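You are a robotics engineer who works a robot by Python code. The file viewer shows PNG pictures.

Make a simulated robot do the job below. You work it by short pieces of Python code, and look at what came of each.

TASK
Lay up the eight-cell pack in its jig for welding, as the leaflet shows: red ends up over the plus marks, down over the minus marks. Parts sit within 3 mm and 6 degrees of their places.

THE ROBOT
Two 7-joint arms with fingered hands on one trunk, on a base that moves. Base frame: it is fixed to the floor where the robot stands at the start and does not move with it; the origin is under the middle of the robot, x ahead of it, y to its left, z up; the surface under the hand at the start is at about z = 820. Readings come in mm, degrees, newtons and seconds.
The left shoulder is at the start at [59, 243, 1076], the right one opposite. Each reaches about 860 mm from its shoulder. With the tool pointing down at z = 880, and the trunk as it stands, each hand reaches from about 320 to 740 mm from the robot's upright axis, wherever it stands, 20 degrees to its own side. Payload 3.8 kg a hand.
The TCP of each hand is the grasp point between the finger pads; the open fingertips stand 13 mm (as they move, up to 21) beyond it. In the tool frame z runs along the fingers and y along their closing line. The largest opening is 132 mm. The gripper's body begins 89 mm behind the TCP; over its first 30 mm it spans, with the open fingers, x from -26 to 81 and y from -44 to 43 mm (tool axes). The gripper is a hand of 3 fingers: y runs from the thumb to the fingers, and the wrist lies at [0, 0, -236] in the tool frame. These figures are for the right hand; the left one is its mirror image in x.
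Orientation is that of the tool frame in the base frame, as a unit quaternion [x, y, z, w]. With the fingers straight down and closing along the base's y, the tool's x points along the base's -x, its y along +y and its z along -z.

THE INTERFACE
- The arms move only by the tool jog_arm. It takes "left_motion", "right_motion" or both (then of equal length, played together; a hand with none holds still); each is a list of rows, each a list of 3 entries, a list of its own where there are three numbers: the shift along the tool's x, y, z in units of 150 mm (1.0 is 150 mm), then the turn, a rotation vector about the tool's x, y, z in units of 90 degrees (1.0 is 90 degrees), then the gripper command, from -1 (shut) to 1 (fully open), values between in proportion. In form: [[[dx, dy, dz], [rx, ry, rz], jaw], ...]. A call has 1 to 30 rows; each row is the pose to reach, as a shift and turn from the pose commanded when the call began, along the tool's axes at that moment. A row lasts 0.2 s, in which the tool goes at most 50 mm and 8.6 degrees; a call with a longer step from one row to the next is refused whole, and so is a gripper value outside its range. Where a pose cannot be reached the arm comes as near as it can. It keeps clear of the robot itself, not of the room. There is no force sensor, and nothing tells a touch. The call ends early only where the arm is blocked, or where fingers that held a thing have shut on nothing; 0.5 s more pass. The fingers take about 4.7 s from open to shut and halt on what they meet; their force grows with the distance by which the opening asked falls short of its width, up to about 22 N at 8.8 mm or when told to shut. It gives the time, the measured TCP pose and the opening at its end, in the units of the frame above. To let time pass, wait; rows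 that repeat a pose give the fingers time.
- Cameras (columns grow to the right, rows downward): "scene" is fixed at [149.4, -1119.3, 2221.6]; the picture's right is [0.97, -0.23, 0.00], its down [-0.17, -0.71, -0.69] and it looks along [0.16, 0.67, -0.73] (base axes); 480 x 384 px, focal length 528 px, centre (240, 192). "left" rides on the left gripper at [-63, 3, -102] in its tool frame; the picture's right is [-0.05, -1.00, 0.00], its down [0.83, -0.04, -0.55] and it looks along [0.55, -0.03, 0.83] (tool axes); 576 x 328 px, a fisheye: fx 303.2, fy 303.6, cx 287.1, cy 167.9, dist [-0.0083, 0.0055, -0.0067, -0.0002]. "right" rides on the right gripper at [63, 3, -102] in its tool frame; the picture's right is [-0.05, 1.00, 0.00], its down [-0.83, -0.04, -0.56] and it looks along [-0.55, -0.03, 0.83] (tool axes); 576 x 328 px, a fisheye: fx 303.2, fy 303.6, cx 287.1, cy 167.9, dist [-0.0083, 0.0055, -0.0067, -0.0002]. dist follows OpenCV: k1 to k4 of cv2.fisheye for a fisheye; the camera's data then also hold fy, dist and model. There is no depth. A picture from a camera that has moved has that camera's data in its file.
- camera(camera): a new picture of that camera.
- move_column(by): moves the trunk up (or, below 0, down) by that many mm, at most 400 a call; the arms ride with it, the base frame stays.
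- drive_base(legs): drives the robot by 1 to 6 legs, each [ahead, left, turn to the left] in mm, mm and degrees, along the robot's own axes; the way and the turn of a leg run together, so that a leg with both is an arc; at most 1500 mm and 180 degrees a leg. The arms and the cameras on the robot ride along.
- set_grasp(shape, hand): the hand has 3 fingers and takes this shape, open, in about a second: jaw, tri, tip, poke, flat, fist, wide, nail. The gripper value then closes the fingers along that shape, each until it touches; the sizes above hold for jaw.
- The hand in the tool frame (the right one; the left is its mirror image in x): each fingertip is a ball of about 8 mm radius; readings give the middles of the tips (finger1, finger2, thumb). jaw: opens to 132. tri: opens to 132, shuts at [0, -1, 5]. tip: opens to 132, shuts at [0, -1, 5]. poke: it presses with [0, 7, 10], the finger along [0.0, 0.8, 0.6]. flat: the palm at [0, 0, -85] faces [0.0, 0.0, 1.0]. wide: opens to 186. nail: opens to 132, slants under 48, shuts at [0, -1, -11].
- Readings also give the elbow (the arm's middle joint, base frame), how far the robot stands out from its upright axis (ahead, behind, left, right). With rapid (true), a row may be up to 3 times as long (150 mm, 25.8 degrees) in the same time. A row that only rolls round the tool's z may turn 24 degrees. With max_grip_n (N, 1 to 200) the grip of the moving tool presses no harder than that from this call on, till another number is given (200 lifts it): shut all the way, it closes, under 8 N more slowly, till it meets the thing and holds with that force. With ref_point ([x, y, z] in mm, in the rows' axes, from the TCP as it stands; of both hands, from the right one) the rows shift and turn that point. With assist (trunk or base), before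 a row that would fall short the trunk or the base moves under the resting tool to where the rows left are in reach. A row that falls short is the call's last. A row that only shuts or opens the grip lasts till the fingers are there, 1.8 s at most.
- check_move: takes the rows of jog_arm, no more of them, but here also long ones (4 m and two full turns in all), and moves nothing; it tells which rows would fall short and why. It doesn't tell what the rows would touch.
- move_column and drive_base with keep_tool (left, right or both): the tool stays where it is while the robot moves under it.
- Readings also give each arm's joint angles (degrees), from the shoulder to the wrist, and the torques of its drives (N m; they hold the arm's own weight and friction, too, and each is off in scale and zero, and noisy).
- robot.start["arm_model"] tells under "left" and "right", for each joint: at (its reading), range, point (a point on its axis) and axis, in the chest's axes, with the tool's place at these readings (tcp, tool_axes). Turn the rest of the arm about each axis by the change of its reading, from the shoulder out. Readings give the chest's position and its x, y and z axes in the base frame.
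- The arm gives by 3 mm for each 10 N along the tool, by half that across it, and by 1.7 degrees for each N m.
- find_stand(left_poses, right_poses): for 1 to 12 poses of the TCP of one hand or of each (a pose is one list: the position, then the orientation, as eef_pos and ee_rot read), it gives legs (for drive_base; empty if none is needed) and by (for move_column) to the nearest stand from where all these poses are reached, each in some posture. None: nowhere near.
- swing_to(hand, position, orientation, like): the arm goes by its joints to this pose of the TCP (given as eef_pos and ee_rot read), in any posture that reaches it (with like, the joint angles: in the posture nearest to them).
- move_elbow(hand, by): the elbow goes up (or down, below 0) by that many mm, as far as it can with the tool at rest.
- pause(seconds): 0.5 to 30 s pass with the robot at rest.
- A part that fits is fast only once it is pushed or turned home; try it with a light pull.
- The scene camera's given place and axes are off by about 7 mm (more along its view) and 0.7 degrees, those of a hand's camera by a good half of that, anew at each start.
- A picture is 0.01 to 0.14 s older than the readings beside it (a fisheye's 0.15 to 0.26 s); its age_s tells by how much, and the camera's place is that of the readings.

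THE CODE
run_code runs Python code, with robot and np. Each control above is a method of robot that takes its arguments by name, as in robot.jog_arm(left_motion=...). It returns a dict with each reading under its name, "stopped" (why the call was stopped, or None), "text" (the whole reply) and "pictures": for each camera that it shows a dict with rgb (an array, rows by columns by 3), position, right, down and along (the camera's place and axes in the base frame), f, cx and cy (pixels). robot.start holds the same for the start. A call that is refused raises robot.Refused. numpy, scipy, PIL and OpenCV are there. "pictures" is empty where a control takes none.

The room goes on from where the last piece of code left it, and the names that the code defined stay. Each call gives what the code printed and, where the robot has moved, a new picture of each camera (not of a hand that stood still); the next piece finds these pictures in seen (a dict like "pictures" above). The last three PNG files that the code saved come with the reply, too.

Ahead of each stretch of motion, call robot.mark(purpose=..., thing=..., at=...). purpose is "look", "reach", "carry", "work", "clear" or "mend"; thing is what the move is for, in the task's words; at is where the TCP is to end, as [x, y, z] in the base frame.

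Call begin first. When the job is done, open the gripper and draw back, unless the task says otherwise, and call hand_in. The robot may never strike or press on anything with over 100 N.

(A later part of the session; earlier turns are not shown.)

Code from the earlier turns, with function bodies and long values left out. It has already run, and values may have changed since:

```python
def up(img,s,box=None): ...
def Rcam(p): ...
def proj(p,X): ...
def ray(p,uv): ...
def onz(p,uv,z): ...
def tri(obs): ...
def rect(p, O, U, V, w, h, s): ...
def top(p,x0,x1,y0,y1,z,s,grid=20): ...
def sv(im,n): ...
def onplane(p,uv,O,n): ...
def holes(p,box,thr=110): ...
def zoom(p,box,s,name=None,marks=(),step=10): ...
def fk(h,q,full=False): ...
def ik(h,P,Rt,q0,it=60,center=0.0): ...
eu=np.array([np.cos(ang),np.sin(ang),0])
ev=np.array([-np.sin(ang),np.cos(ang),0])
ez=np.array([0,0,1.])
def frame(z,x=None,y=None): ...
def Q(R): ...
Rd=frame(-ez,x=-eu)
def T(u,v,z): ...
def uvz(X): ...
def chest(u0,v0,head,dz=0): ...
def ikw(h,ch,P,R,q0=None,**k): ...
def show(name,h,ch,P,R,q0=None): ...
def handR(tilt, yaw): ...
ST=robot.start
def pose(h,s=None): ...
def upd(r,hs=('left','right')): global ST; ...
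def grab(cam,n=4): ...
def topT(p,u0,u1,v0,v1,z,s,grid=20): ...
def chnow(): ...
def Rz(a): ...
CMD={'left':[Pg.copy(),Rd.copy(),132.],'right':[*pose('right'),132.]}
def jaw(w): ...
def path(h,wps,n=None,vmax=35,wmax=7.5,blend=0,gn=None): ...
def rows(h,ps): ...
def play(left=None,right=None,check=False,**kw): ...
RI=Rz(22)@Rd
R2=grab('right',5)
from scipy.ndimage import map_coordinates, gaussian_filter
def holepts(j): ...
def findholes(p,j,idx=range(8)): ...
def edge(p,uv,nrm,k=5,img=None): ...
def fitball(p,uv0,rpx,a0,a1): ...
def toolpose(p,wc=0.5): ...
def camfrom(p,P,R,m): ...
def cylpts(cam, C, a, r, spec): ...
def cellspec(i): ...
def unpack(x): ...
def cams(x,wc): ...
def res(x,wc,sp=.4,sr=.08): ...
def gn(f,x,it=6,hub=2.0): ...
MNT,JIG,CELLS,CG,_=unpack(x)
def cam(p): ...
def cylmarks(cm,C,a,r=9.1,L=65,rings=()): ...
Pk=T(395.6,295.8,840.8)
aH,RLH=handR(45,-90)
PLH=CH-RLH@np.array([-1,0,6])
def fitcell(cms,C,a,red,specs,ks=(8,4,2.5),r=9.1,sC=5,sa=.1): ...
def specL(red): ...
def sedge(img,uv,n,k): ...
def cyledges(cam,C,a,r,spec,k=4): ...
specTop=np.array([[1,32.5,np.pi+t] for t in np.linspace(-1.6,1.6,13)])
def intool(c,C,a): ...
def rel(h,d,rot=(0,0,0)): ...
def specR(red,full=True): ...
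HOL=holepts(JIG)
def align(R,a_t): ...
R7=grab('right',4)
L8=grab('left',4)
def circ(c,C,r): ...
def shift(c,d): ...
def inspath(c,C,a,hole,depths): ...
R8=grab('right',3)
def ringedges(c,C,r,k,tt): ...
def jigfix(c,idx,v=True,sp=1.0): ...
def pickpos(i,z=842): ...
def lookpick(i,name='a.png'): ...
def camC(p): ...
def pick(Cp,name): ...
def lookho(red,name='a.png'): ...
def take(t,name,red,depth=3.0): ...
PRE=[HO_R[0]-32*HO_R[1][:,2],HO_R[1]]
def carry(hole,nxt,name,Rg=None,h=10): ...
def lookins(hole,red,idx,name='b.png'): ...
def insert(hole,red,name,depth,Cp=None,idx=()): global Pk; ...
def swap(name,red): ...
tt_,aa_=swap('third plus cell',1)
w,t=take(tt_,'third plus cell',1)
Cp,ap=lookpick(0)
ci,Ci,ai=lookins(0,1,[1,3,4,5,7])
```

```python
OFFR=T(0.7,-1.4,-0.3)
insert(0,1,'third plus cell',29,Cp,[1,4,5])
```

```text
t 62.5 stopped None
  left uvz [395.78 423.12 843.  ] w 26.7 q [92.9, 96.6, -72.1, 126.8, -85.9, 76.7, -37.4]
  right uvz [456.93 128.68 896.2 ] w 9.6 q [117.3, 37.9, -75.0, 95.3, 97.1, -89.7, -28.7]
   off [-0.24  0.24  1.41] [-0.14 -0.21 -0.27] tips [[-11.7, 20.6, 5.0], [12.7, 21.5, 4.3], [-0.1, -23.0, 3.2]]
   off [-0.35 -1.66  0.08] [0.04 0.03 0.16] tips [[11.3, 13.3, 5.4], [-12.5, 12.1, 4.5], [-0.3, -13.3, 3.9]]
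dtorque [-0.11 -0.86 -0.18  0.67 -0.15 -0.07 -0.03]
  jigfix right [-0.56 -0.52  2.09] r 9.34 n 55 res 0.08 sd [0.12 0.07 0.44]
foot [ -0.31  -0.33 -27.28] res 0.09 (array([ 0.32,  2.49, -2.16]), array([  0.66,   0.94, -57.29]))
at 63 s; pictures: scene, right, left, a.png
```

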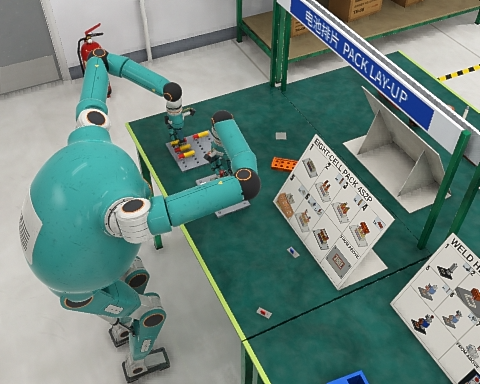

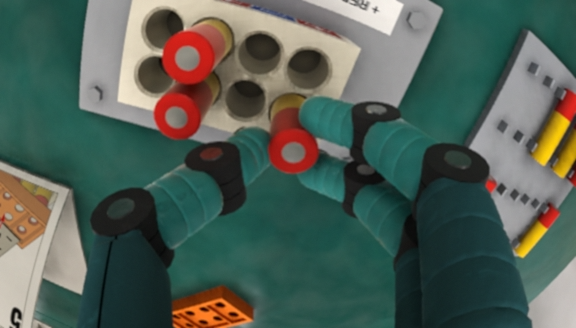

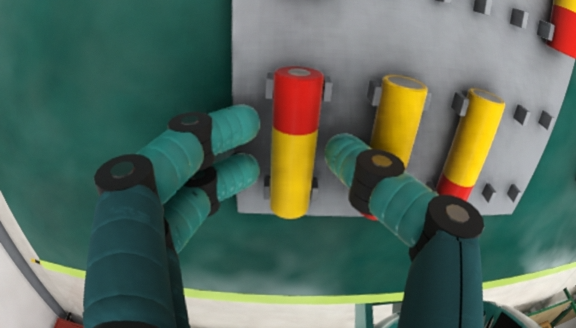

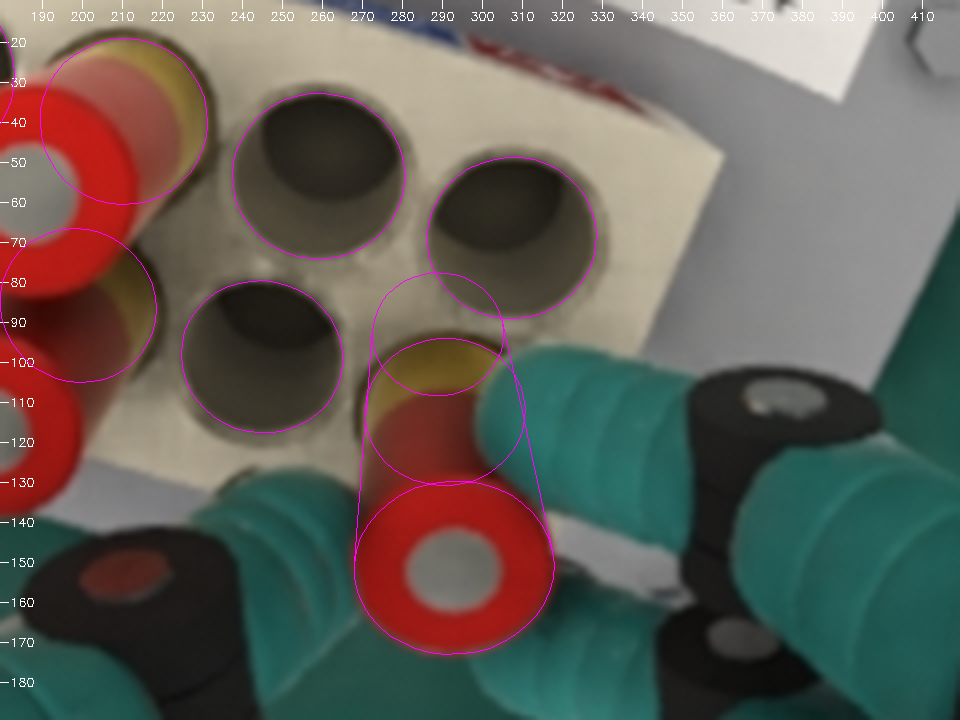

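```python
tt_,aa_=swap('fourth plus cell',1)
assert np.abs(tt_-[0,2.8,29]).max()<6
w,t=take(tt_+[.4,0,0],'fourth plus cell',1)
assert 8<w<12.5 and abs(t[0])<2 and -6<t[2]<0
carry(4,(pickpos(1,885),Rd,27),'fourth plus cell')
Cp,ap=lookpick(1); ci,Ci,ai=lookins(4,1,[1,3,5,7])
```

```text
t 63.9 stopped None
  left uvz [396.83 422.78 842.8 ] w 16.0 q [92.9, 96.5, -72.1, 127.0, -86.2, 76.8, -36.7]
  right uvz [456.98 128.46 896.2 ] w 21.9 q [117.3, 37.9, -75.0, 95.3, 97.2, -89.7, -28.7]
   off [ 0.81 -0.1   1.21] [-0.13 -0.1   0.08] tips [[-12.1, 14.7, 4.7], [11.3, 15.0, 4.8], [0.0, -15.2, 3.9]]
   off [-0.29 -1.87  0.08] [-0.08  0.14  0.16] tips [[11.5, 19.0, 4.8], [-12.0, 19.2, 4.4], [-0.1, -20.8, 3.1]]
t 67.9 stopped None
  left uvz [454.02 208.9  963.8 ] w 14.2 q [92.6, 82.1, -57.3, 115.0, -55.2, 56.4, -132.9]
  right uvz [ 454.53  158.69 1004.7 ] w 22.0 q [101.8, 55.6, -52.9, 110.0, 103.9, -62.0, -35.7]
   off [-0.98 -1.05  0.26] [-0.1   0.03 -0.02] tips [[-12.0, 15.1, 4.9], [11.3, 15.0, 4.8], [0.0, -15.2, 3.9]]
   off [-0.58 -0.77  1.43] [-0.08  0.01  0.01] tips [[11.5, 19.0, 4.8], [-12.0, 19.2, 4.4], [-0.1, -20.8, 3.1]]
res 0.14 in left (array([-1.38, -0.08,  5.15]), array([-57.3 ,   0.19,  -0.73])) top in right (array([-0.86,  3.17, 31.14]), array([ -0.45,   0.05, -57.3 ]))
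res 0.11 top in right [-0.63  4.07 31.46] [ -0.45   0.05 -57.3 ]
t 70.3 stopped None
  right uvz [456.24 183.85 979.6 ] w 9.2 q [101.2, 51.4, -55.5, 108.9, 99.3, -59.7, -33.9]
   off [ 1.29 -0.68  0.01] [ 0.05 -0.04  0.15] tips [[12.1, 11.7, 5.3], [-11.7, 13.4, 5.6], [0.0, -12.3, 4.1]]
res 0.08 top in right (array([-0.57,  2.59, -4.17]), array([ -0.26,  -0.14, -57.3 ]))
t 71.3 stopped None
  left uvz [454.21 209.26 963.8 ] w 25.9 q [92.6, 82.2, -57.3, 115.0, -55.2, 56.4, -132.8]
   off [-0.79 -0.69  0.26] [-0.11 -0.05  0.19] tips [[-11.4, 21.1, 5.7], [12.6, 21.1, 5.8], [0.0, -21.3, 3.2]]
t 75.2 stopped None
  left uvz [397.33 379.65 885.2 ] w 26.2 q [100.8, 91.8, -70.6, 128.2, -81.3, 83.2, -29.7]
  right uvz [433.76 128.8  934.1 ] w 9.2 q [120.9, 40.0, -73.4, 100.4, 100.7, -90.8, -24.3]
   off [ 0.07 -0.69  0.2 ] [-0.27 -0.32  0.19] tips [[-11.4, 21.1, 5.7], [12.6, 21.1, 5.8], [0.0, -21.3, 3.2]]
   off [-0.26 -1.28 -0.03] [ 0.12 -0.06  0.04] tips [[12.1, 11.7, 5.3], [-11.7, 13.4, 5.6], [0.0, -12.3, 4.1]]
cell 1 [397.18 379.91 834.44] d [-1.08 -0.43 -1.06] [57.3  -0.17  0.18] res 0.18 28
  jigfix right [-0.67  0.06 -0.32] r 9.33 n 74 res 0.14 sd [0.16 0.06 0.38]
foot [-0.38  0.68 11.19] lean [ 0.11 -0.4  57.3 ] res 0.10 36 (array([-0.65,  2.62, -4.19]), array([ -0.13,   0.73, -57.3 ]))
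at 75 s; pictures: scene, right, left, a.png, b.png
```

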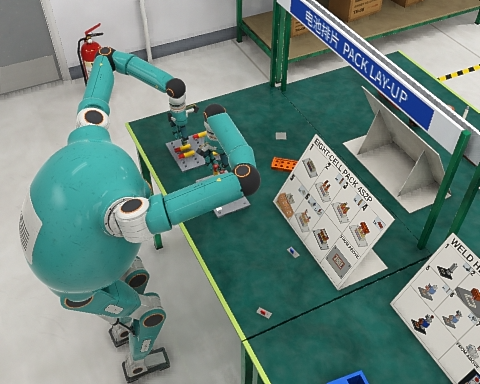

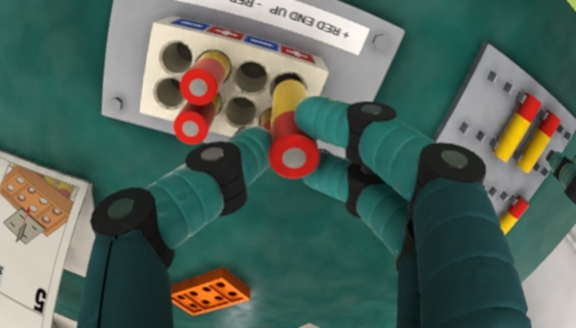

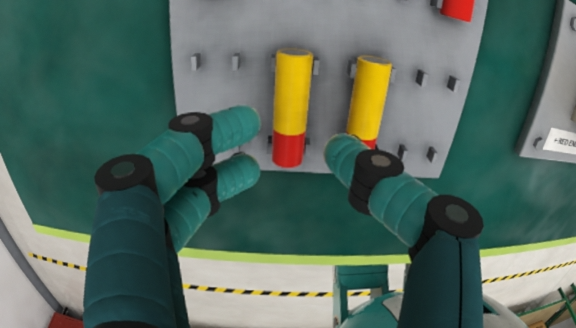

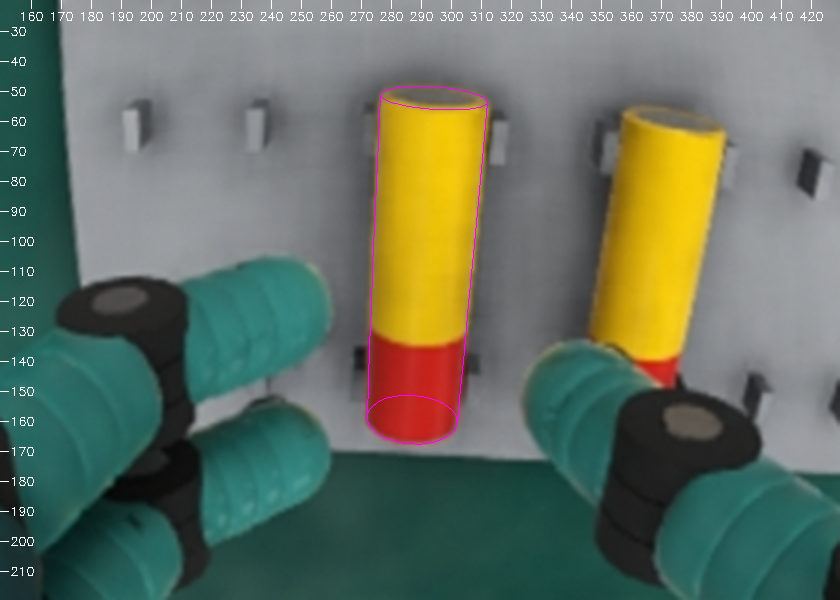

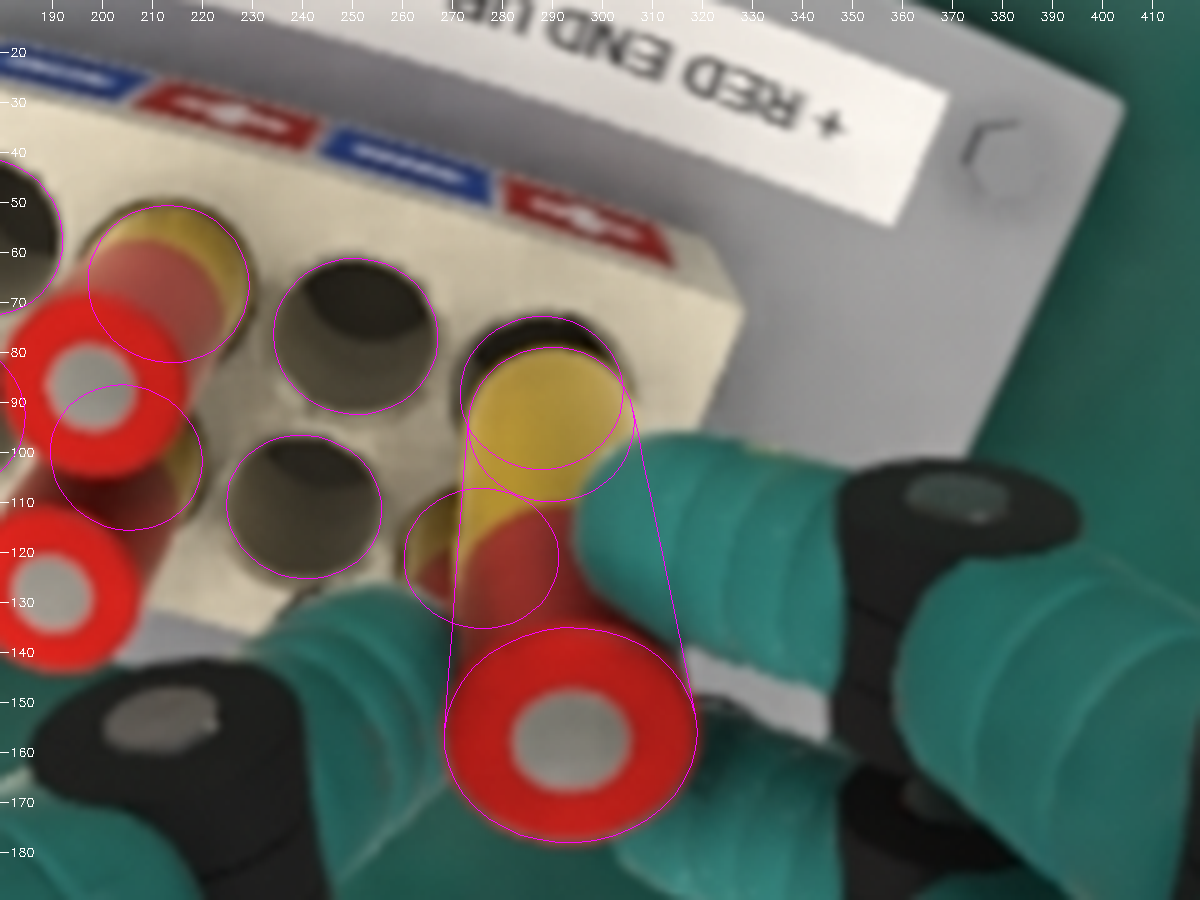

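```python
insert(4,1,'fourth plus cell',29,Cp,[1,5,7,3])
```

```text
t 77.4 stopped None
  left uvz [397.05 379.31 843.3 ] w 26.2 q [95.7, 89.5, -72.8, 128.1, -87.2, 79.0, -28.7]
  right uvz [433.97 127.93 894.6 ] w 9.3 q [117.4, 38.9, -75.6, 101.3, 96.4, -88.4, -23.6]
   off [ 0.56 -0.6   1.93] [-0.1   0.13 -0.05] tips [[-11.4, 21.1, 5.7], [12.6, 21.1, 5.8], [0.0, -21.3, 3.2]]
   off [-0.31 -1.89  0.64] [-0.13 -0.34 -0.11] tips [[12.1, 11.7, 5.3], [-11.7, 13.4, 5.6], [-0.7, -11.9, 3.0]]
dtorque [-0.38  1.11 -0.9   0.7   0.02 -0.24 -0.15]
  jigfix right [ 0.12 -0.67  0.12] r 9.37 n 49 res 0.15 sd [0.2  0.09 0.38]
foot [  0.13  -0.19 -28.93] res 0.10 (array([-0.78,  2.65, -4.14]), array([ -0.07,   0.36, -57.3 ]))
at 77 s; pictures: scene, right, left, a.png
```

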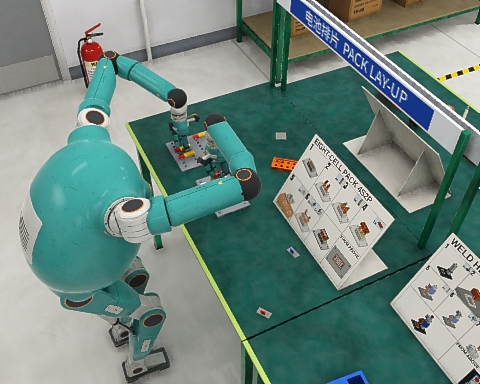

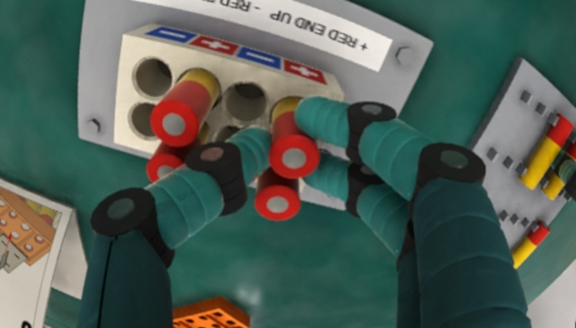

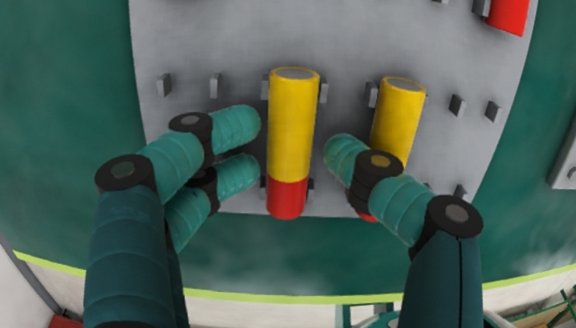

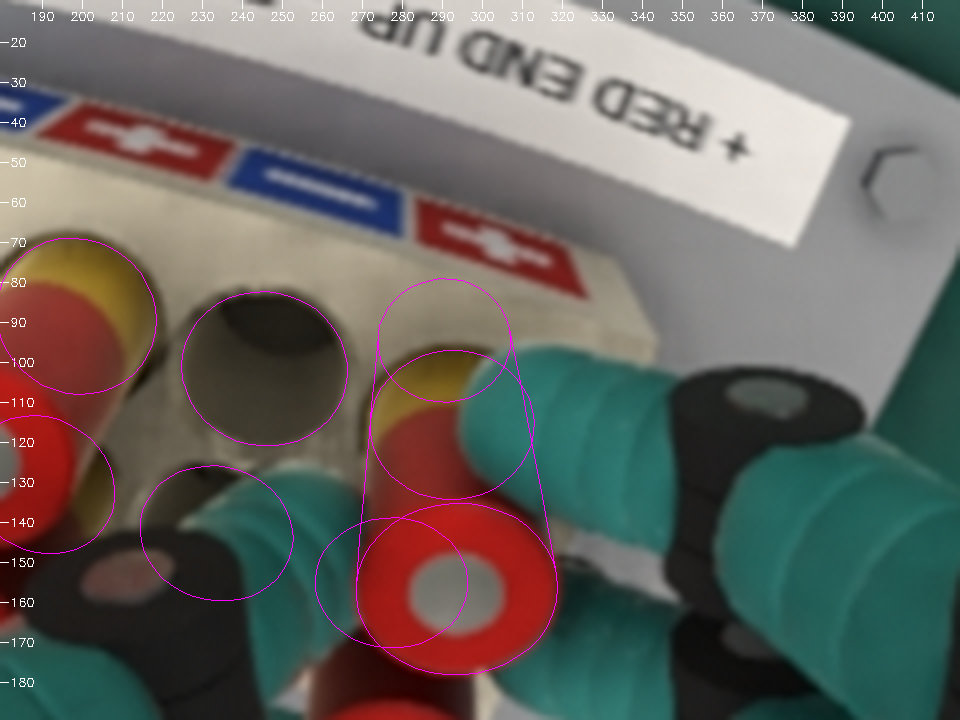

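```python
tt_,aa_=swap('first minus cell',-1)
```

```text
t 78.6 stopped None
  left uvz [397.17 379.38 842.9 ] w 15.7 q [95.7, 89.5, -72.8, 128.2, -87.3, 79.1, -28.5]
  right uvz [434.22 127.67 893.7 ] w 22.6 q [117.4, 38.9, -75.7, 101.3, 96.4, -88.4, -23.6]
   off [ 0.68 -0.53  1.53] [0.01 0.11 0.08] tips [[-12.4, 14.2, 5.3], [12.5, 15.9, 4.5], [0.1, -14.9, 3.4]]
   off [-0.06 -2.16 -0.26] [-0.14 -0.23 -0.11] tips [[12.7, 18.8, 4.5], [-11.8, 19.1, 4.6], [0.1, -19.7, 4.3]]
t 82.5 stopped None
  left uvz [454.54 210.21 963.9 ] w 15.4 q [92.1, 81.6, -56.1, 114.8, -55.9, 57.1, -132.1]
  right uvz [ 456.35  157.24 1003.7 ] w 22.6 q [102.1, 55.9, -53.1, 110.0, 104.0, -61.9, -35.6]
   off [-0.46  0.26  0.36] [-0.08 -0.16  0.16] tips [[-12.4, 14.2, 5.3], [12.5, 15.9, 4.5], [0.1, -14.9, 3.4]]
   off [ 1.24 -2.22  0.43] [-0.07  0.05 -0.09] tips [[12.7, 18.8, 4.5], [-11.8, 19.1, 4.6], [0.1, -19.7, 4.3]]
res 0.23 in left (array([-1.84, -0.08,  4.61]), array([-57.3 ,   0.02,  -0.53])) top in right (array([-1.85,  4.86, 30.41]), array([ -0.24,  -0.12, -57.3 ]))
res 0.11 top in right [-0.51  4.1  32.44] [ -0.24  -0.12 -57.3 ]
at 83 s; pictures: scene, right, left, a.png
```

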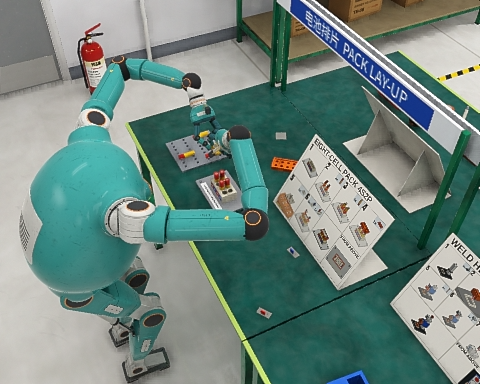

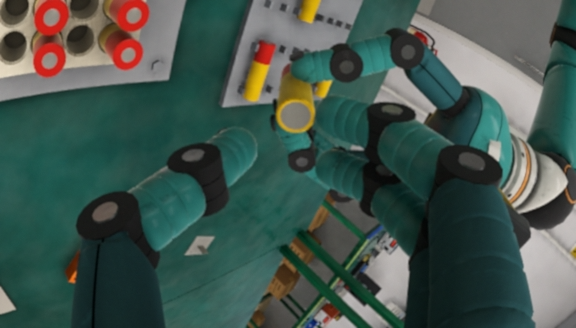

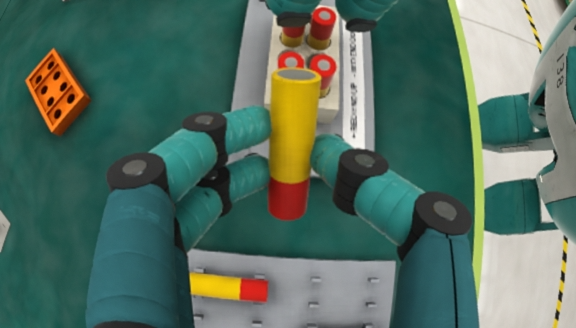

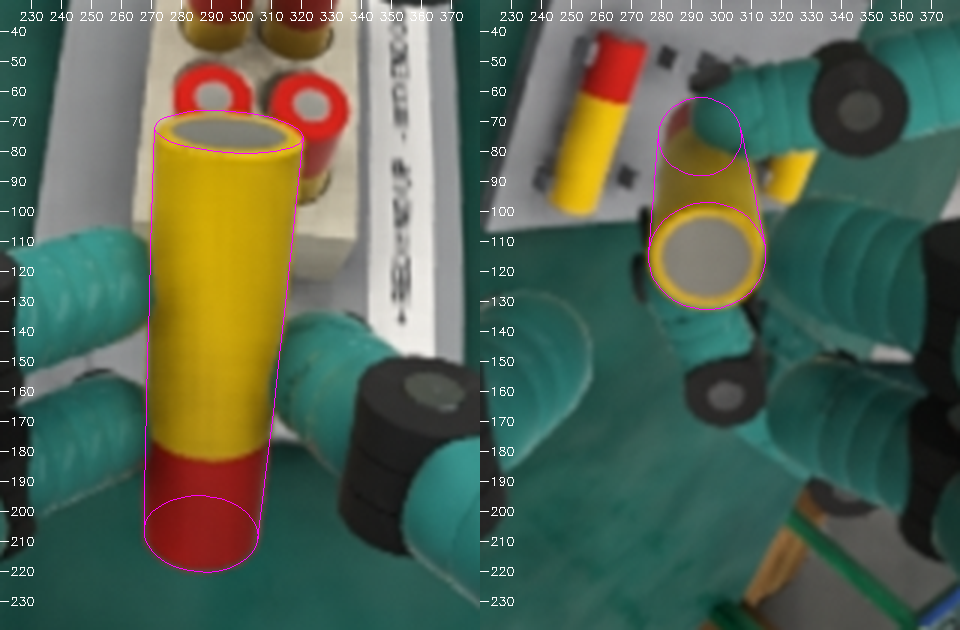

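```python
JR=Rz(JIG[3]); ju=JR@eu; jv=JR@ev; JC=HOL.mean(0)
def lineedges(c,X,dirn,out,k,img):
    uv=proj(c,X); t=proj(c,X+.1*dirn)-uv; t/=np.linalg.norm(t,axis=1)[:,None]; n=np.c_[-t[:,1],t[:,0]]
    n*=np.sign((n*(proj(c,X+out)-uv)).sum(1))[:,None]; e,g=sedge(img,uv,n,k); im=c['rgb'].astype(float)
    col=lambda q:np.stack([map_coordinates(im[...,i],[q[:,1],q[:,0]],order=1,mode='nearest') for i in range(3)],1)
    ok=(np.linalg.norm(e-uv,axis=1)<k-.3)&(uv[:,1]>4)&(uv[:,0]>4)&(uv[:,0]<571)&(uv[:,1]<323)
    return e,n,g,col(e-2.5*n),col(e+2.5*n),ok
for c in (jigfix(cam(R7),[3,4,5,6,7]),jigfix(cam(R8),[3,4,5,6,7]),jigfix(cam(R2),range(8)),jigfix(cam(L8),[0,1,4,5,6,7])):
    o=[]
    for out,dn,h,l in ((ju,jv,29.5,48),(-ju,jv,29.5,48),(jv,ju,53,25),(-jv,ju,53,25)):
        X=JC+[0,0,.5]+h*out+np.linspace(-l,l,15)[:,None]*dn
        e,n,g,a,b,ok=lineedges(c,X,dn,out,5,c['rgb'][...,0].astype(float)); ok&=(g>8)&(a[:,0]>150)&(a[:,2]>120)
        o.append(np.median((onz(c,e[ok],JC[2]+.5)-JC)@out) if ok.any() else np.nan)
    print(np.array(o))
def carry(hole,nxt,name,Rg=None,h=10,wl=27):
    Rg=RI if Rg is None else Rg
    Rg=align(Rg,np.array([0,.018,-1])); Pg=HOL[hole]+[0,0,h]-Rg@np.array([-.2,1.6,63.3])-OFFR
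    CMD['left'][2]=27; back=PLH-38*RLH[:,2]
    robot.mark(purpose='clear',thing=name,at=back.tolist())
    r=play([[PLH,RLH,27]]); assert r['left_grip_width']>23
    pl=path('left',[(back,RLH,27),nxt],blend=.8,vmax=24)
    pr=[list(CMD['right'])]*2+path('right',[(Pg+[0,0,58-h],Rg,0),(Pg,Rg,0)],blend=.7,vmax=14,n=16)
    robot.mark(purpose='carry',thing=name,at=Pg.tolist())
    r=play(pl,pr); assert not r['stopped']
w,t=take(np.array([-.6,4.1,32]),'first minus cell',-1,1.5); print(w,t)
```

```text
jigfix right [ 0.63 -0.91  2.42] r 9.32 n 116 res 0.10 sd [0.07 0.08 0.28]
  jigfix right [ 0.89 -1.68 -1.63] r 9.39 n 103 res 0.10 sd [0.06 0.06 0.19]
  jigfix right [ 0.02  0.83 -0.29] r 9.29 n 188 res 0.11 sd [0.09 0.06 0.36]
  jigfix left [ 1.62 -0.54 -1.15] r 9.40 n 144 res 0.18 sd [0.09 0.37 0.57]
[29.76 29.62 52.93 52.47]
[29.75 29.76 53.12 52.56]
[29.62 29.65 52.76 52.53]
[29.31 29.4  51.99 54.36]
t 85.1 stopped None
  right uvz [456.11 183.27 980.  ] w 9.7 q [102.6, 52.3, -56.8, 109.1, 100.3, -58.7, -33.9]
   off [ 0.82 -0.71 -0.4 ] [-0.07  0.05 -0.09] tips [[11.5, 10.3, 4.8], [-12.1, 13.0, 5.0], [0.7, -12.7, 4.1]]
res 0.09 top in right (array([-2.53,  1.62, -1.64]), array([ -0.81,  -0.04, -57.29]))
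9.7 [-2.53  1.62 -1.64]
at 85 s; pictures: scene, right, a.png
```

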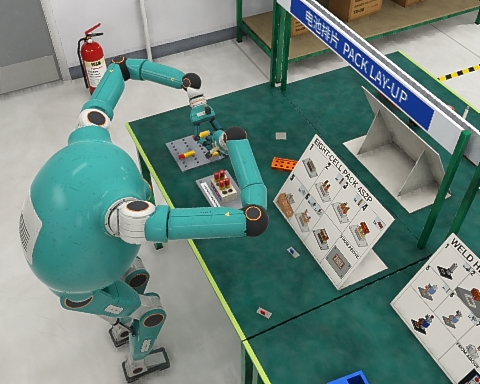

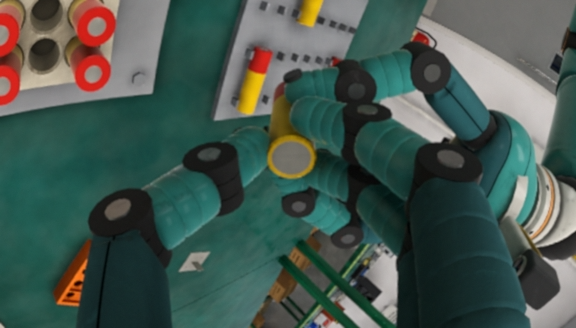

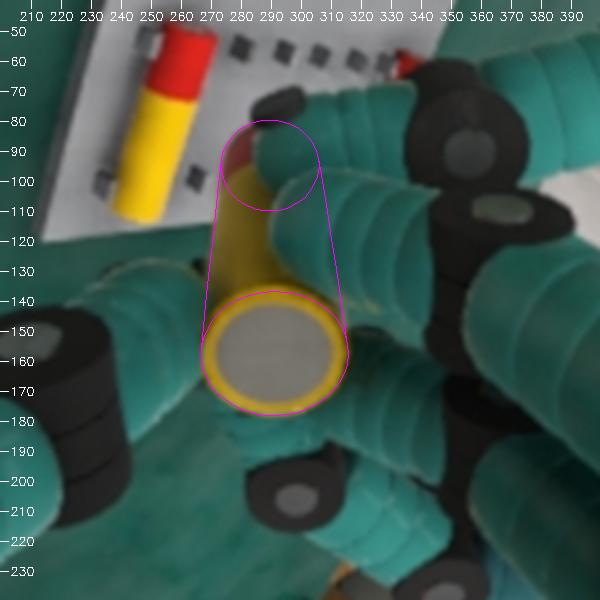

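```python
def carry(hole,nxt,name,t,Rg=None,h=10,nl=None):
    Rg=RI if Rg is None else Rg
    Rg=align(Rg,np.array([0,.018,-1])); Pg=HOL[hole]+[0,0,h]-Rg@(t*[.8,1,1]+[0,-1.0,65])-OFFR
    CMD['left'][2]=27; back=PLH-38*RLH[:,2]
    robot.mark(purpose='clear',thing=name,at=back.tolist())
    r=play([[PLH,RLH,27]]); assert r['left_grip_width']>23 and r['right_grip_width']>7
    pl=path('left',[(back,RLH,27),nxt],blend=.8,vmax=24,n=nl)
    pr=[list(CMD['right'])]*2+path('right',[(Pg+[0,0,58-h],Rg,0),(Pg,Rg,0)],blend=.7,vmax=14,n=16)
    robot.mark(purpose='carry',thing=name,at=Pg.tolist())
    r=play(pl,pr); assert not r['stopped']
def jigfix(c,idx,v=True,sp=1.0,ks=(5,2.5)):
    global JE
    x=np.zeros(4); tt=np.linspace(0,2*np.pi,24,endpoint=False); rad=np.c_[np.cos(tt),np.sin(tt),0*tt]
    for k in ks:
        E=[]; cc=shift(c,x[:3])
        for i in idx:
            X,e,n,g,ci,co,uv=ringedges(cc,HOL[i],9.35,k,tt)
            ok=(g>10)&(ci[:,0]>ci[:,1]-4)&(ci[:,0]-ci[:,2]<35)&(co[:,2]>90)&(co[:,0]>co[:,1])&(co[:,0]<co[:,1]+25)&(np.linalg.norm(e-uv,axis=1)<k-.3)&(uv[:,1]>4)&(uv[:,0]>4)&(uv[:,0]<571)
            E.append((X[ok],e[ok],n[ok],rad[ok]))
        for out,dn,h,l,m in ((ju,jv,29.7,49,21),(-ju,jv,29.7,49,21),(jv,ju,52.9,26,13),(-jv,ju,52.5,26,13)):
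            X=JC+[0,0,.5]+h*out+np.linspace(-l,l,m)[:,None]*dn
            e,n,g,a,b,ok=lineedges(cc,X,dn,out,k,c['rgb'][...,1].astype(float)); ok&=(g>8)&(a[:,0]>140)&(a[:,2]>110)&(a[:,0]>a[:,2]+10)&(a[:,0]<a[:,1]+25)&((b[:,0]>b[:,1]-12)|(b[:,2]>b[:,1]+20))
            E.append((X[ok],e[ok],n[ok],0*X[ok]))
        X,e,n,rd=[np.concatenate(z) for z in zip(*E)]
        x,sd,rr=gn(lambda d:np.r_[((proj(shift(c,d[:3]),X+d[3]*rd)-e)*n).sum(1)/.6,d[:3]/sp,d[3]/.1],x,5,.8)
    JE=e
    if v: print('  jigfix',c['h'],uvz(x[:3]),'r %.2f'%(9.35+x[3]),'n',len(X),'res %.2f'%(np.median(np.abs(rr))*.6),'sd',sd[:3])
    return shift(c,x[:3])
def lookins(hole,red,idx,t,name='b.png'):
    p=grab('right',4); c=jigfix(shift(camC(p),OFFR),idx); a=c['R']@np.array([0,.018,-1]); C=c['P']+c['R']@t-32.5*a
    C,a,e_,E=fitcell([c],C,a,red,[specR(red)],sC=1,ks=(5,3,2)); print('foot',uvz(C-32.5*a-HOL[hole]),'lean',uvz(a)*57.3,'res %.2f'%e_,len(E[0][0]),intool(c,C+32.5*a,a))
    zoom(p,(180,10,420,190),6,name,cylmarks(c,C,a,rings=(red*11,))+[circ(c,h,9.35) for h in HOL]); return c,C,a
OFFR=T(0.4,-1.5,-0.3)
carry(1,(pickpos(2,885),Rd,27),'first minus cell',t)
Cp,ap=lookpick(2); ci,Ci,ai=lookins(1,-1,[3,5,7],t)
```

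```text
t 86.3 stopped None
  left uvz [454.55 210.72 963.7 ] w 25.6 q [92.2, 81.7, -56.1, 114.8, -55.9, 57.1, -131.9]
   off [-0.45  0.77  0.16] [ 0.04 -0.07  0.19] tips [[-12.4, 20.4, 5.0], [11.8, 21.6, 4.9], [-0.3, -22.4, 4.3]]
t 90.2 stopped None
  left uvz [397.96 337.53 883.5 ] w 26.3 q [104.2, 84.3, -72.1, 128.6, -82.2, 84.6, -21.8]
  right uvz [455.17 106.4  935.6 ] w 8.8 q [119.4, 42.9, -72.5, 98.9, 100.2, -92.1, -28.8]
   off [ 0.92  0.3  -1.5 ] [ 0.11 -0.01 -0.16] tips [[-12.4, 20.4, 5.0], [11.8, 21.6, 4.9], [0.2, -22.6, 3.9]]
   off [ 0.34 -1.08  0.39] [ 0.18 -0.18 -0.11] tips [[11.5, 10.3, 4.8], [-12.1, 13.0, 5.0], [0.7, -12.7, 4.1]]
cell 2 [397.52 336.15 835.97] d [-0.52 -1.09  0.47] [57.3  -0.08  0.13] res 0.14 28
  jigfix right [-0.01 -0.07  1.15] r 9.33 n 94 res 0.15 sd [0.08 0.06 0.27]
foot [-1.12 -0.7  11.07] lean [ 1.32  0.74 57.28] res 0.10 27 (array([-2.46,  1.84, -1.53]), array([ -1.5 ,   1.23, -57.27]))
at 90 s; pictures: scene, right, left, a.png, b.png
```

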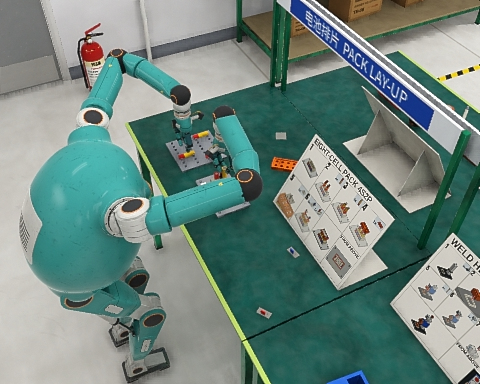

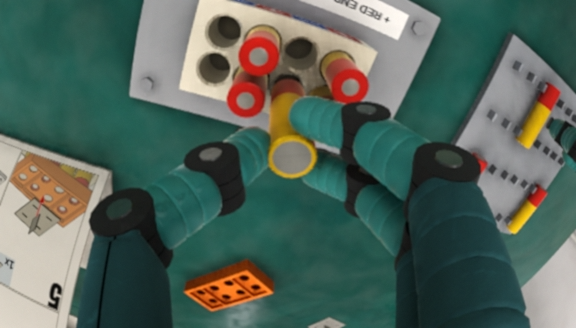

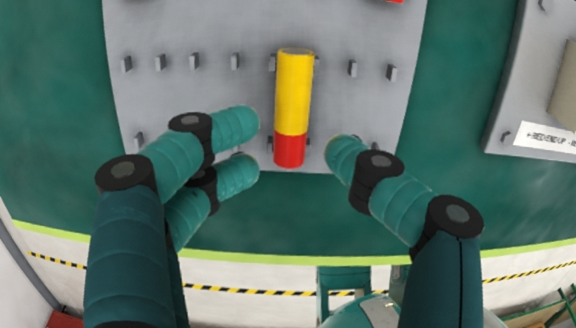

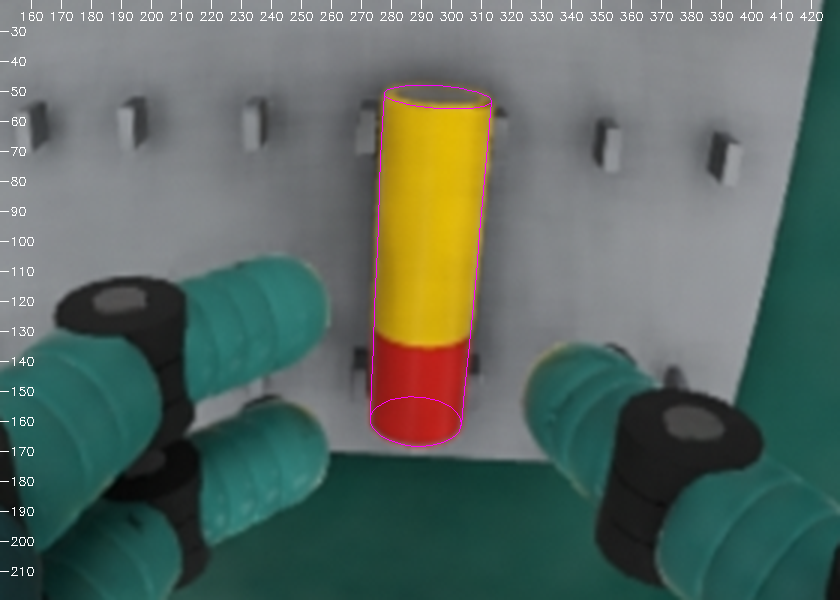

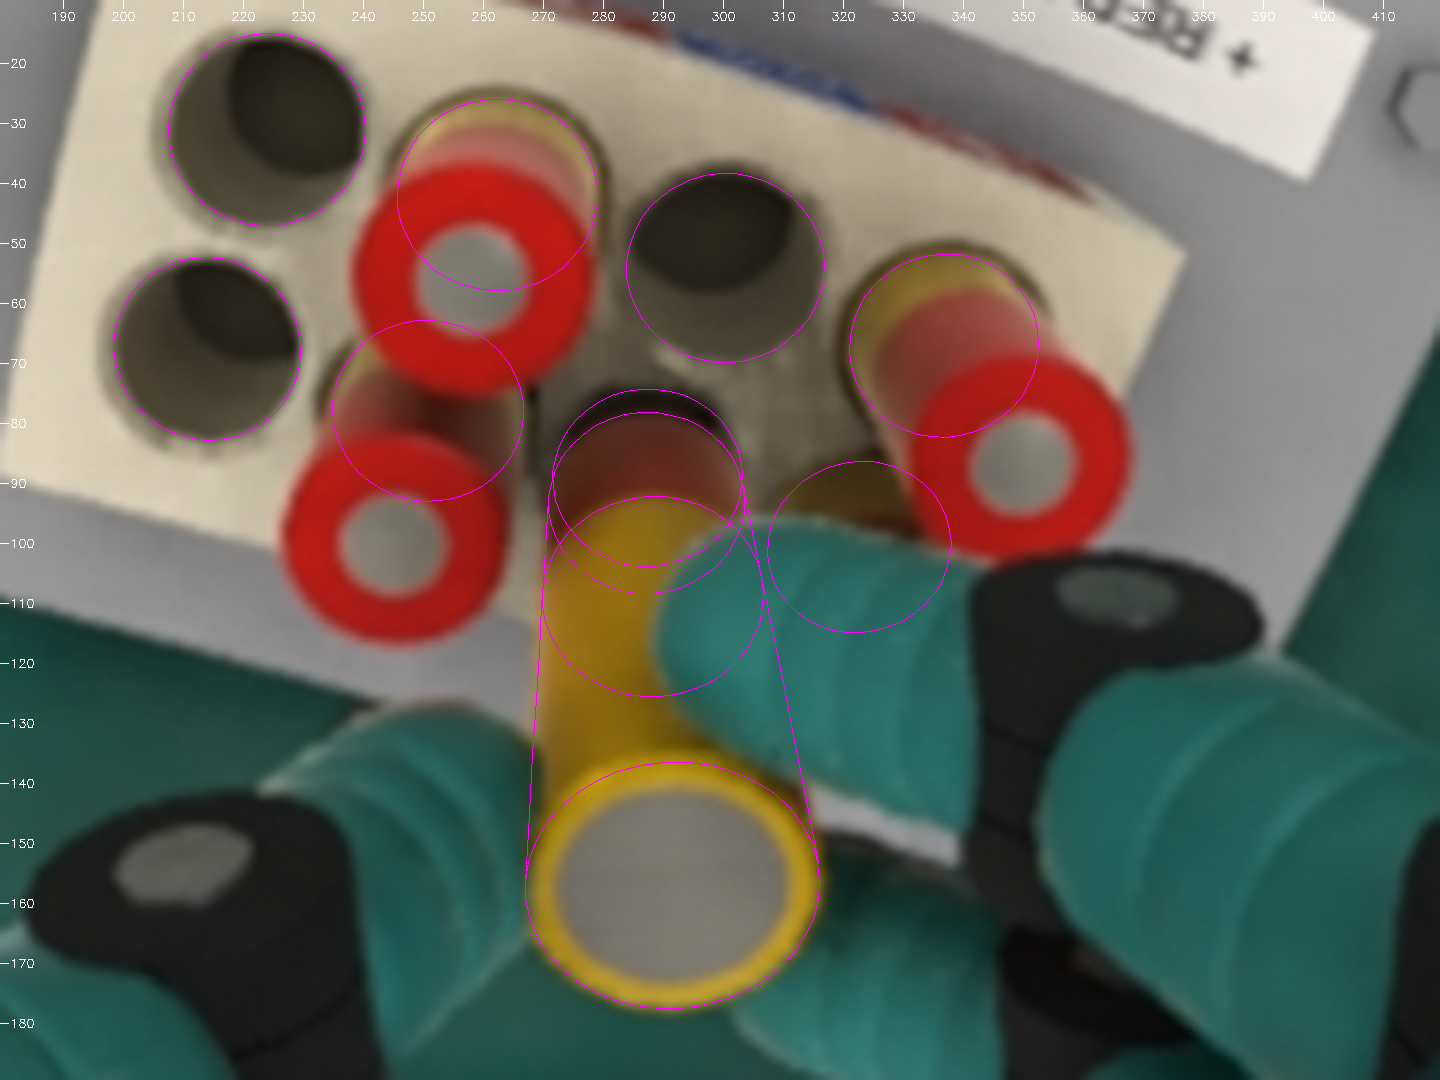

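```python
insert(1,-1,'first minus cell',13,Cp,[5,7,3])
```

```text
t 91.8 stopped None
  left uvz [395.91 335.34 841.2 ] w 26.4 q [99.3, 82.3, -74.2, 128.9, -88.5, 80.8, -20.5]
  right uvz [454.71 106.2  913.2 ] w 8.9 q [117.3, 42.9, -73.5, 100.9, 96.8, -89.8, -27.6]
   off [-0.9  -0.81 -0.93] [ 0.1  -0.13 -0.16] tips [[-12.4, 20.4, 5.0], [11.8, 21.6, 4.9], [0.2, -22.6, 3.9]]
   off [ 0.22 -1.16  2.11] [-0.25  0.02 -0.23] tips [[11.5, 10.3, 4.8], [-12.1, 13.0, 5.0], [0.3, -13.1, 2.4]]
dtorque [-1.88 -1.27 -1.65 -0.15  0.25 -0.01  0.11]
  jigfix right [ 0.43  0.15 -0.18] r 9.33 n 89 res 0.22 sd [0.07 0.05 0.2 ]
foot [ -0.05  -0.07 -12.59] res 0.12 (array([-2.07,  2.04, -2.13]), array([ -1.6 ,   1.41, -57.26]))
at 92 s; pictures: scene, right, left, a.png
```

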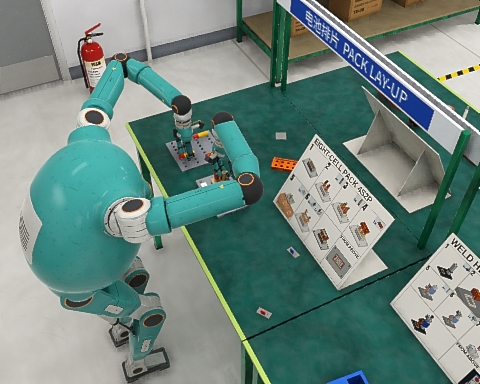

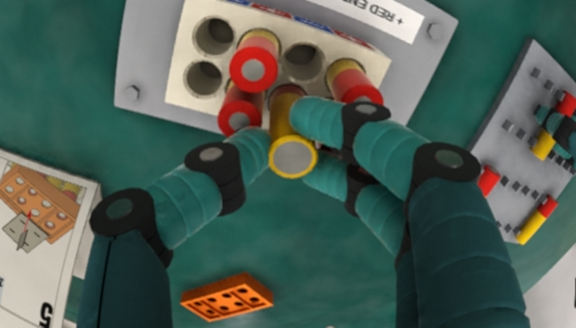

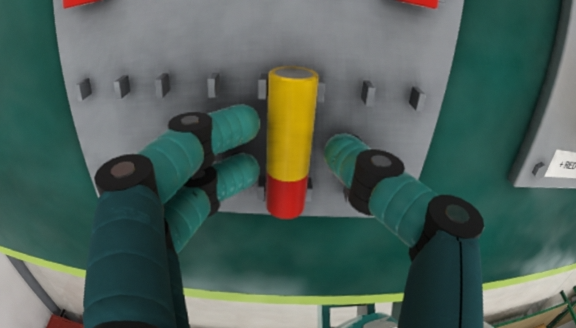

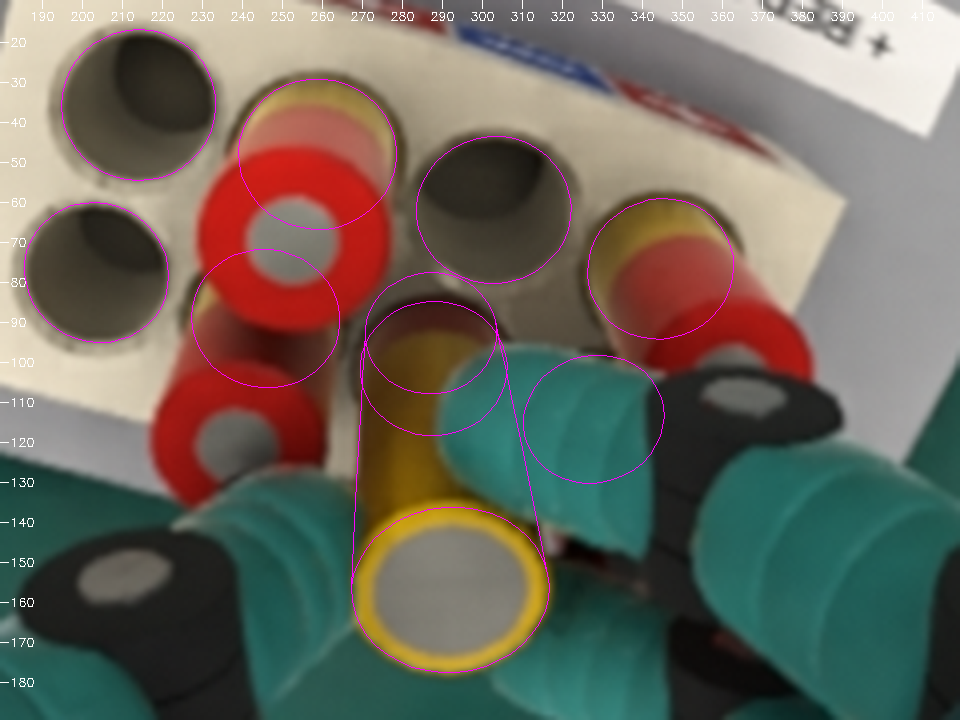

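```python
def swap1(name,hole):
    P_,R_,_=CMD['right']
    robot.mark(purpose='reach',thing=name,at=Pk.tolist())
    r=play([[Pk,Rd,0]],[[P_,R_,22]]); assert not r['stopped'] and 13<r['left_grip_width']<19 and r['right_grip_width']>19
    return seated(hole)
def seated(hole,name='b.png'):
    p=grab('right',3); c=jigfix(shift(camC(p),OFFR+[.3,0,1.3]),[])
    C,a,e_,E=fitcell([c],HOL[hole]+[0,0,2.5],ez,-1,[np.array([[1,32.5,t] for t in np.linspace(0,6.2,24)])],sC=1.5,sa=.001,ks=(4,2.5)); print('top',uvz(C+32.5*a-HOL[hole]),'res %.2f'%e_,len(E[0][0]))
    zoom(p,(180,10,420,190),4,name,[circ(c,h+[0,0,35],9.1) for h in HOL]); return uvz(C+32.5*a-HOL[hole])
def swap2(name,red):
    P_,R_,_=CMD['right']
    pl=path('left',[(Pk+[0,0,45],Rd,0),(PLH,RLH,0)],blend=1.0,vmax=22)
    pr=path('right',[(np.r_[P_[:2],945],R_,22),(*PRE,22)],n=len(pl)-2,blend=.8,vmax=20)
    robot.mark(purpose='carry',thing=name,at=PLH.tolist())
    r=play(pl,pr); assert not r['stopped']
    return lookho(red)
swap1('second minus cell',1)
```

```text
t 93.2 stopped None
  left uvz [396.59 336.92 841.6 ] w 14.9 q [99.3, 82.3, -74.3, 129.0, -88.5, 80.9, -20.5]
  right uvz [453.7  108.49 912.7 ] w 25.4 q [117.4, 42.9, -73.5, 100.9, 96.9, -89.8, -27.6]
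   off [-0.23  0.78 -0.53] [ 0.11 -0.01 -0.16] tips [[-12.5, 14.9, 5.3], [11.5, 14.2, 5.3], [0.0, -14.8, 4.1]]
   off [-0.79  1.12  1.61] [-0.25  0.02 -0.23] tips [[11.4, 19.5, 4.9], [-12.6, 20.4, 5.1], [-0.5, -21.4, 4.3]]
  jigfix right [0.04 0.75 0.23] r 9.35 n 37 res 0.21 sd [0.08 0.08 0.22]
top [ 0.48 -0.19 35.54] res 0.17 24
at 94 s; pictures: scene, right, left, b.png
```

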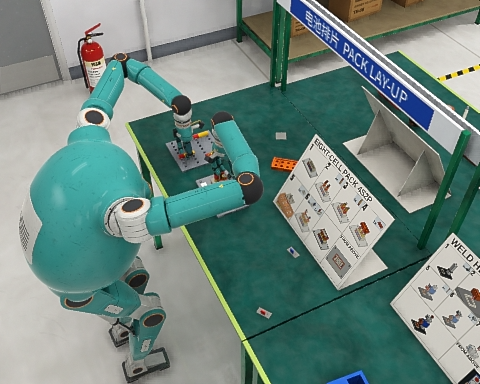

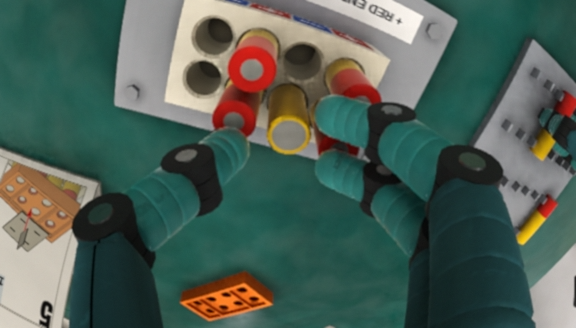

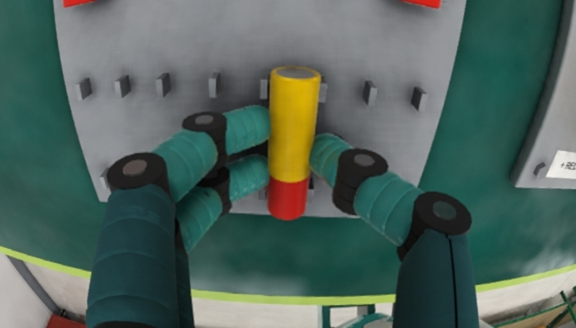

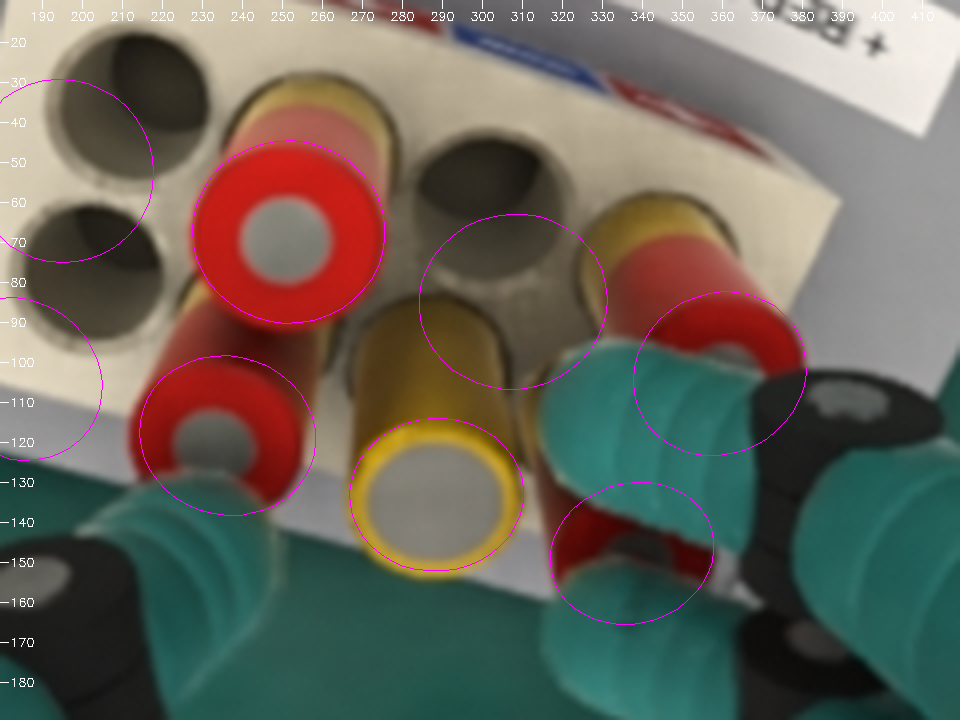

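```python
def topin(red,t0,name='a.png'):
    p=grab('right',3);c=cam(p); a=-c['R'][:,2]; C=c['P']+c['R']@t0-32.5*a
    C,a,e_,E=fitcell([c],C,a,red,[specTop],sC=1,sa=.002); t=intool(c,C+32.5*a,a)[0]; print('res %.2f'%e_,'top in right',t)
    zoom(p,(200,40,400,240),3,name,cylmarks(c,C,a)); return t
def take(t,name,red,depth=1.5):
    P_,R_=rel('right',[t[0],t[1]-2.7,t[2]+depth])
    robot.mark(purpose='reach',thing=name,at=P_.tolist())
    r=play(None,path('right',[(P_,R_,CMD['right'][2])],n=4)); assert not r['stopped']
    t=topin(red,np.array([0,2.7,-depth])); d=t-[0,2.7,-depth]; assert np.abs(d).max()<4.5
    pr=[]
    if np.abs(d).max()>1.3: P_,R_=rel('right',d); pr=[[P_,R_,CMD['right'][2]]]
    r=play(None,pr+[[P_,R_,0]]); assert not r['stopped']
    return r['right_grip_width'],topin(red,np.array([0,2.7,-depth]))
tt_,aa_=swap2('second minus cell',-1)
assert np.abs(tt_-[0,2.8,30]).max()<6
w,t=take(tt_+[-.5,0,-.4],'second minus cell',-1); print(w,t)
```

```text
t 97.6 stopped None
  left uvz [455.37 210.74 963.  ] w 14.9 q [91.2, 81.4, -55.2, 114.7, -56.2, 57.5, -132.1]
  right uvz [ 454.57  158.89 1002.8 ] w 23.0 q [102.6, 55.9, -53.8, 109.8, 104.4, -61.6, -35.9]
   off [ 0.37  0.79 -0.54] [ 0.08 -0.02 -0.1 ] tips [[-12.5, 14.9, 5.3], [11.5, 14.2, 5.3], [0.0, -14.8, 4.1]]
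   off [-0.53 -0.58 -0.47] [-0.2   0.11  0.05] tips [[11.4, 19.5, 4.9], [-12.0, 18.9, 4.5], [0.0, -20.2, 3.5]]
res 0.25 in left (array([-2.08,  0.01,  4.9 ]), array([-57.3 ,   0.04,  -0.32])) top in right (array([-1.66,  4.39, 30.58]), array([  0.16,  -0.55, -57.3 ]))
res 0.10 top in right [-0.71  3.23 31.01] [  0.16  -0.56 -57.3 ]
t 98.7 stopped None
  right uvz [456.27 182.2  980.5 ] w 23.0 q [102.1, 51.9, -56.1, 108.6, 100.4, -59.7, -34.3]
   off [ 0.14 -0.46 -0.55] [-0.35 -0.04  0.08] tips [[11.4, 19.5, 4.9], [-12.0, 18.9, 4.5], [0.0, -20.2, 3.5]]
res 0.18 top in right [0.22 2.17 2.59]
t 100.3 stopped None
  right uvz [456.42 181.96 977.9 ] w 10.9 q [101.9, 51.6, -56.4, 108.6, 99.8, -59.3, -34.1]
   off [ 0.28 -3.16  0.18] [-0.21  0.07  0.16] tips [[11.7, 12.2, 5.1], [-12.3, 11.9, 4.5], [0.8, -12.1, 2.8]]
res 0.12 top in right [-1.87  2.73 -3.82]
10.9 [-1.87  2.73 -3.82]
at 100 s; pictures: scene, right, left, a.png
```

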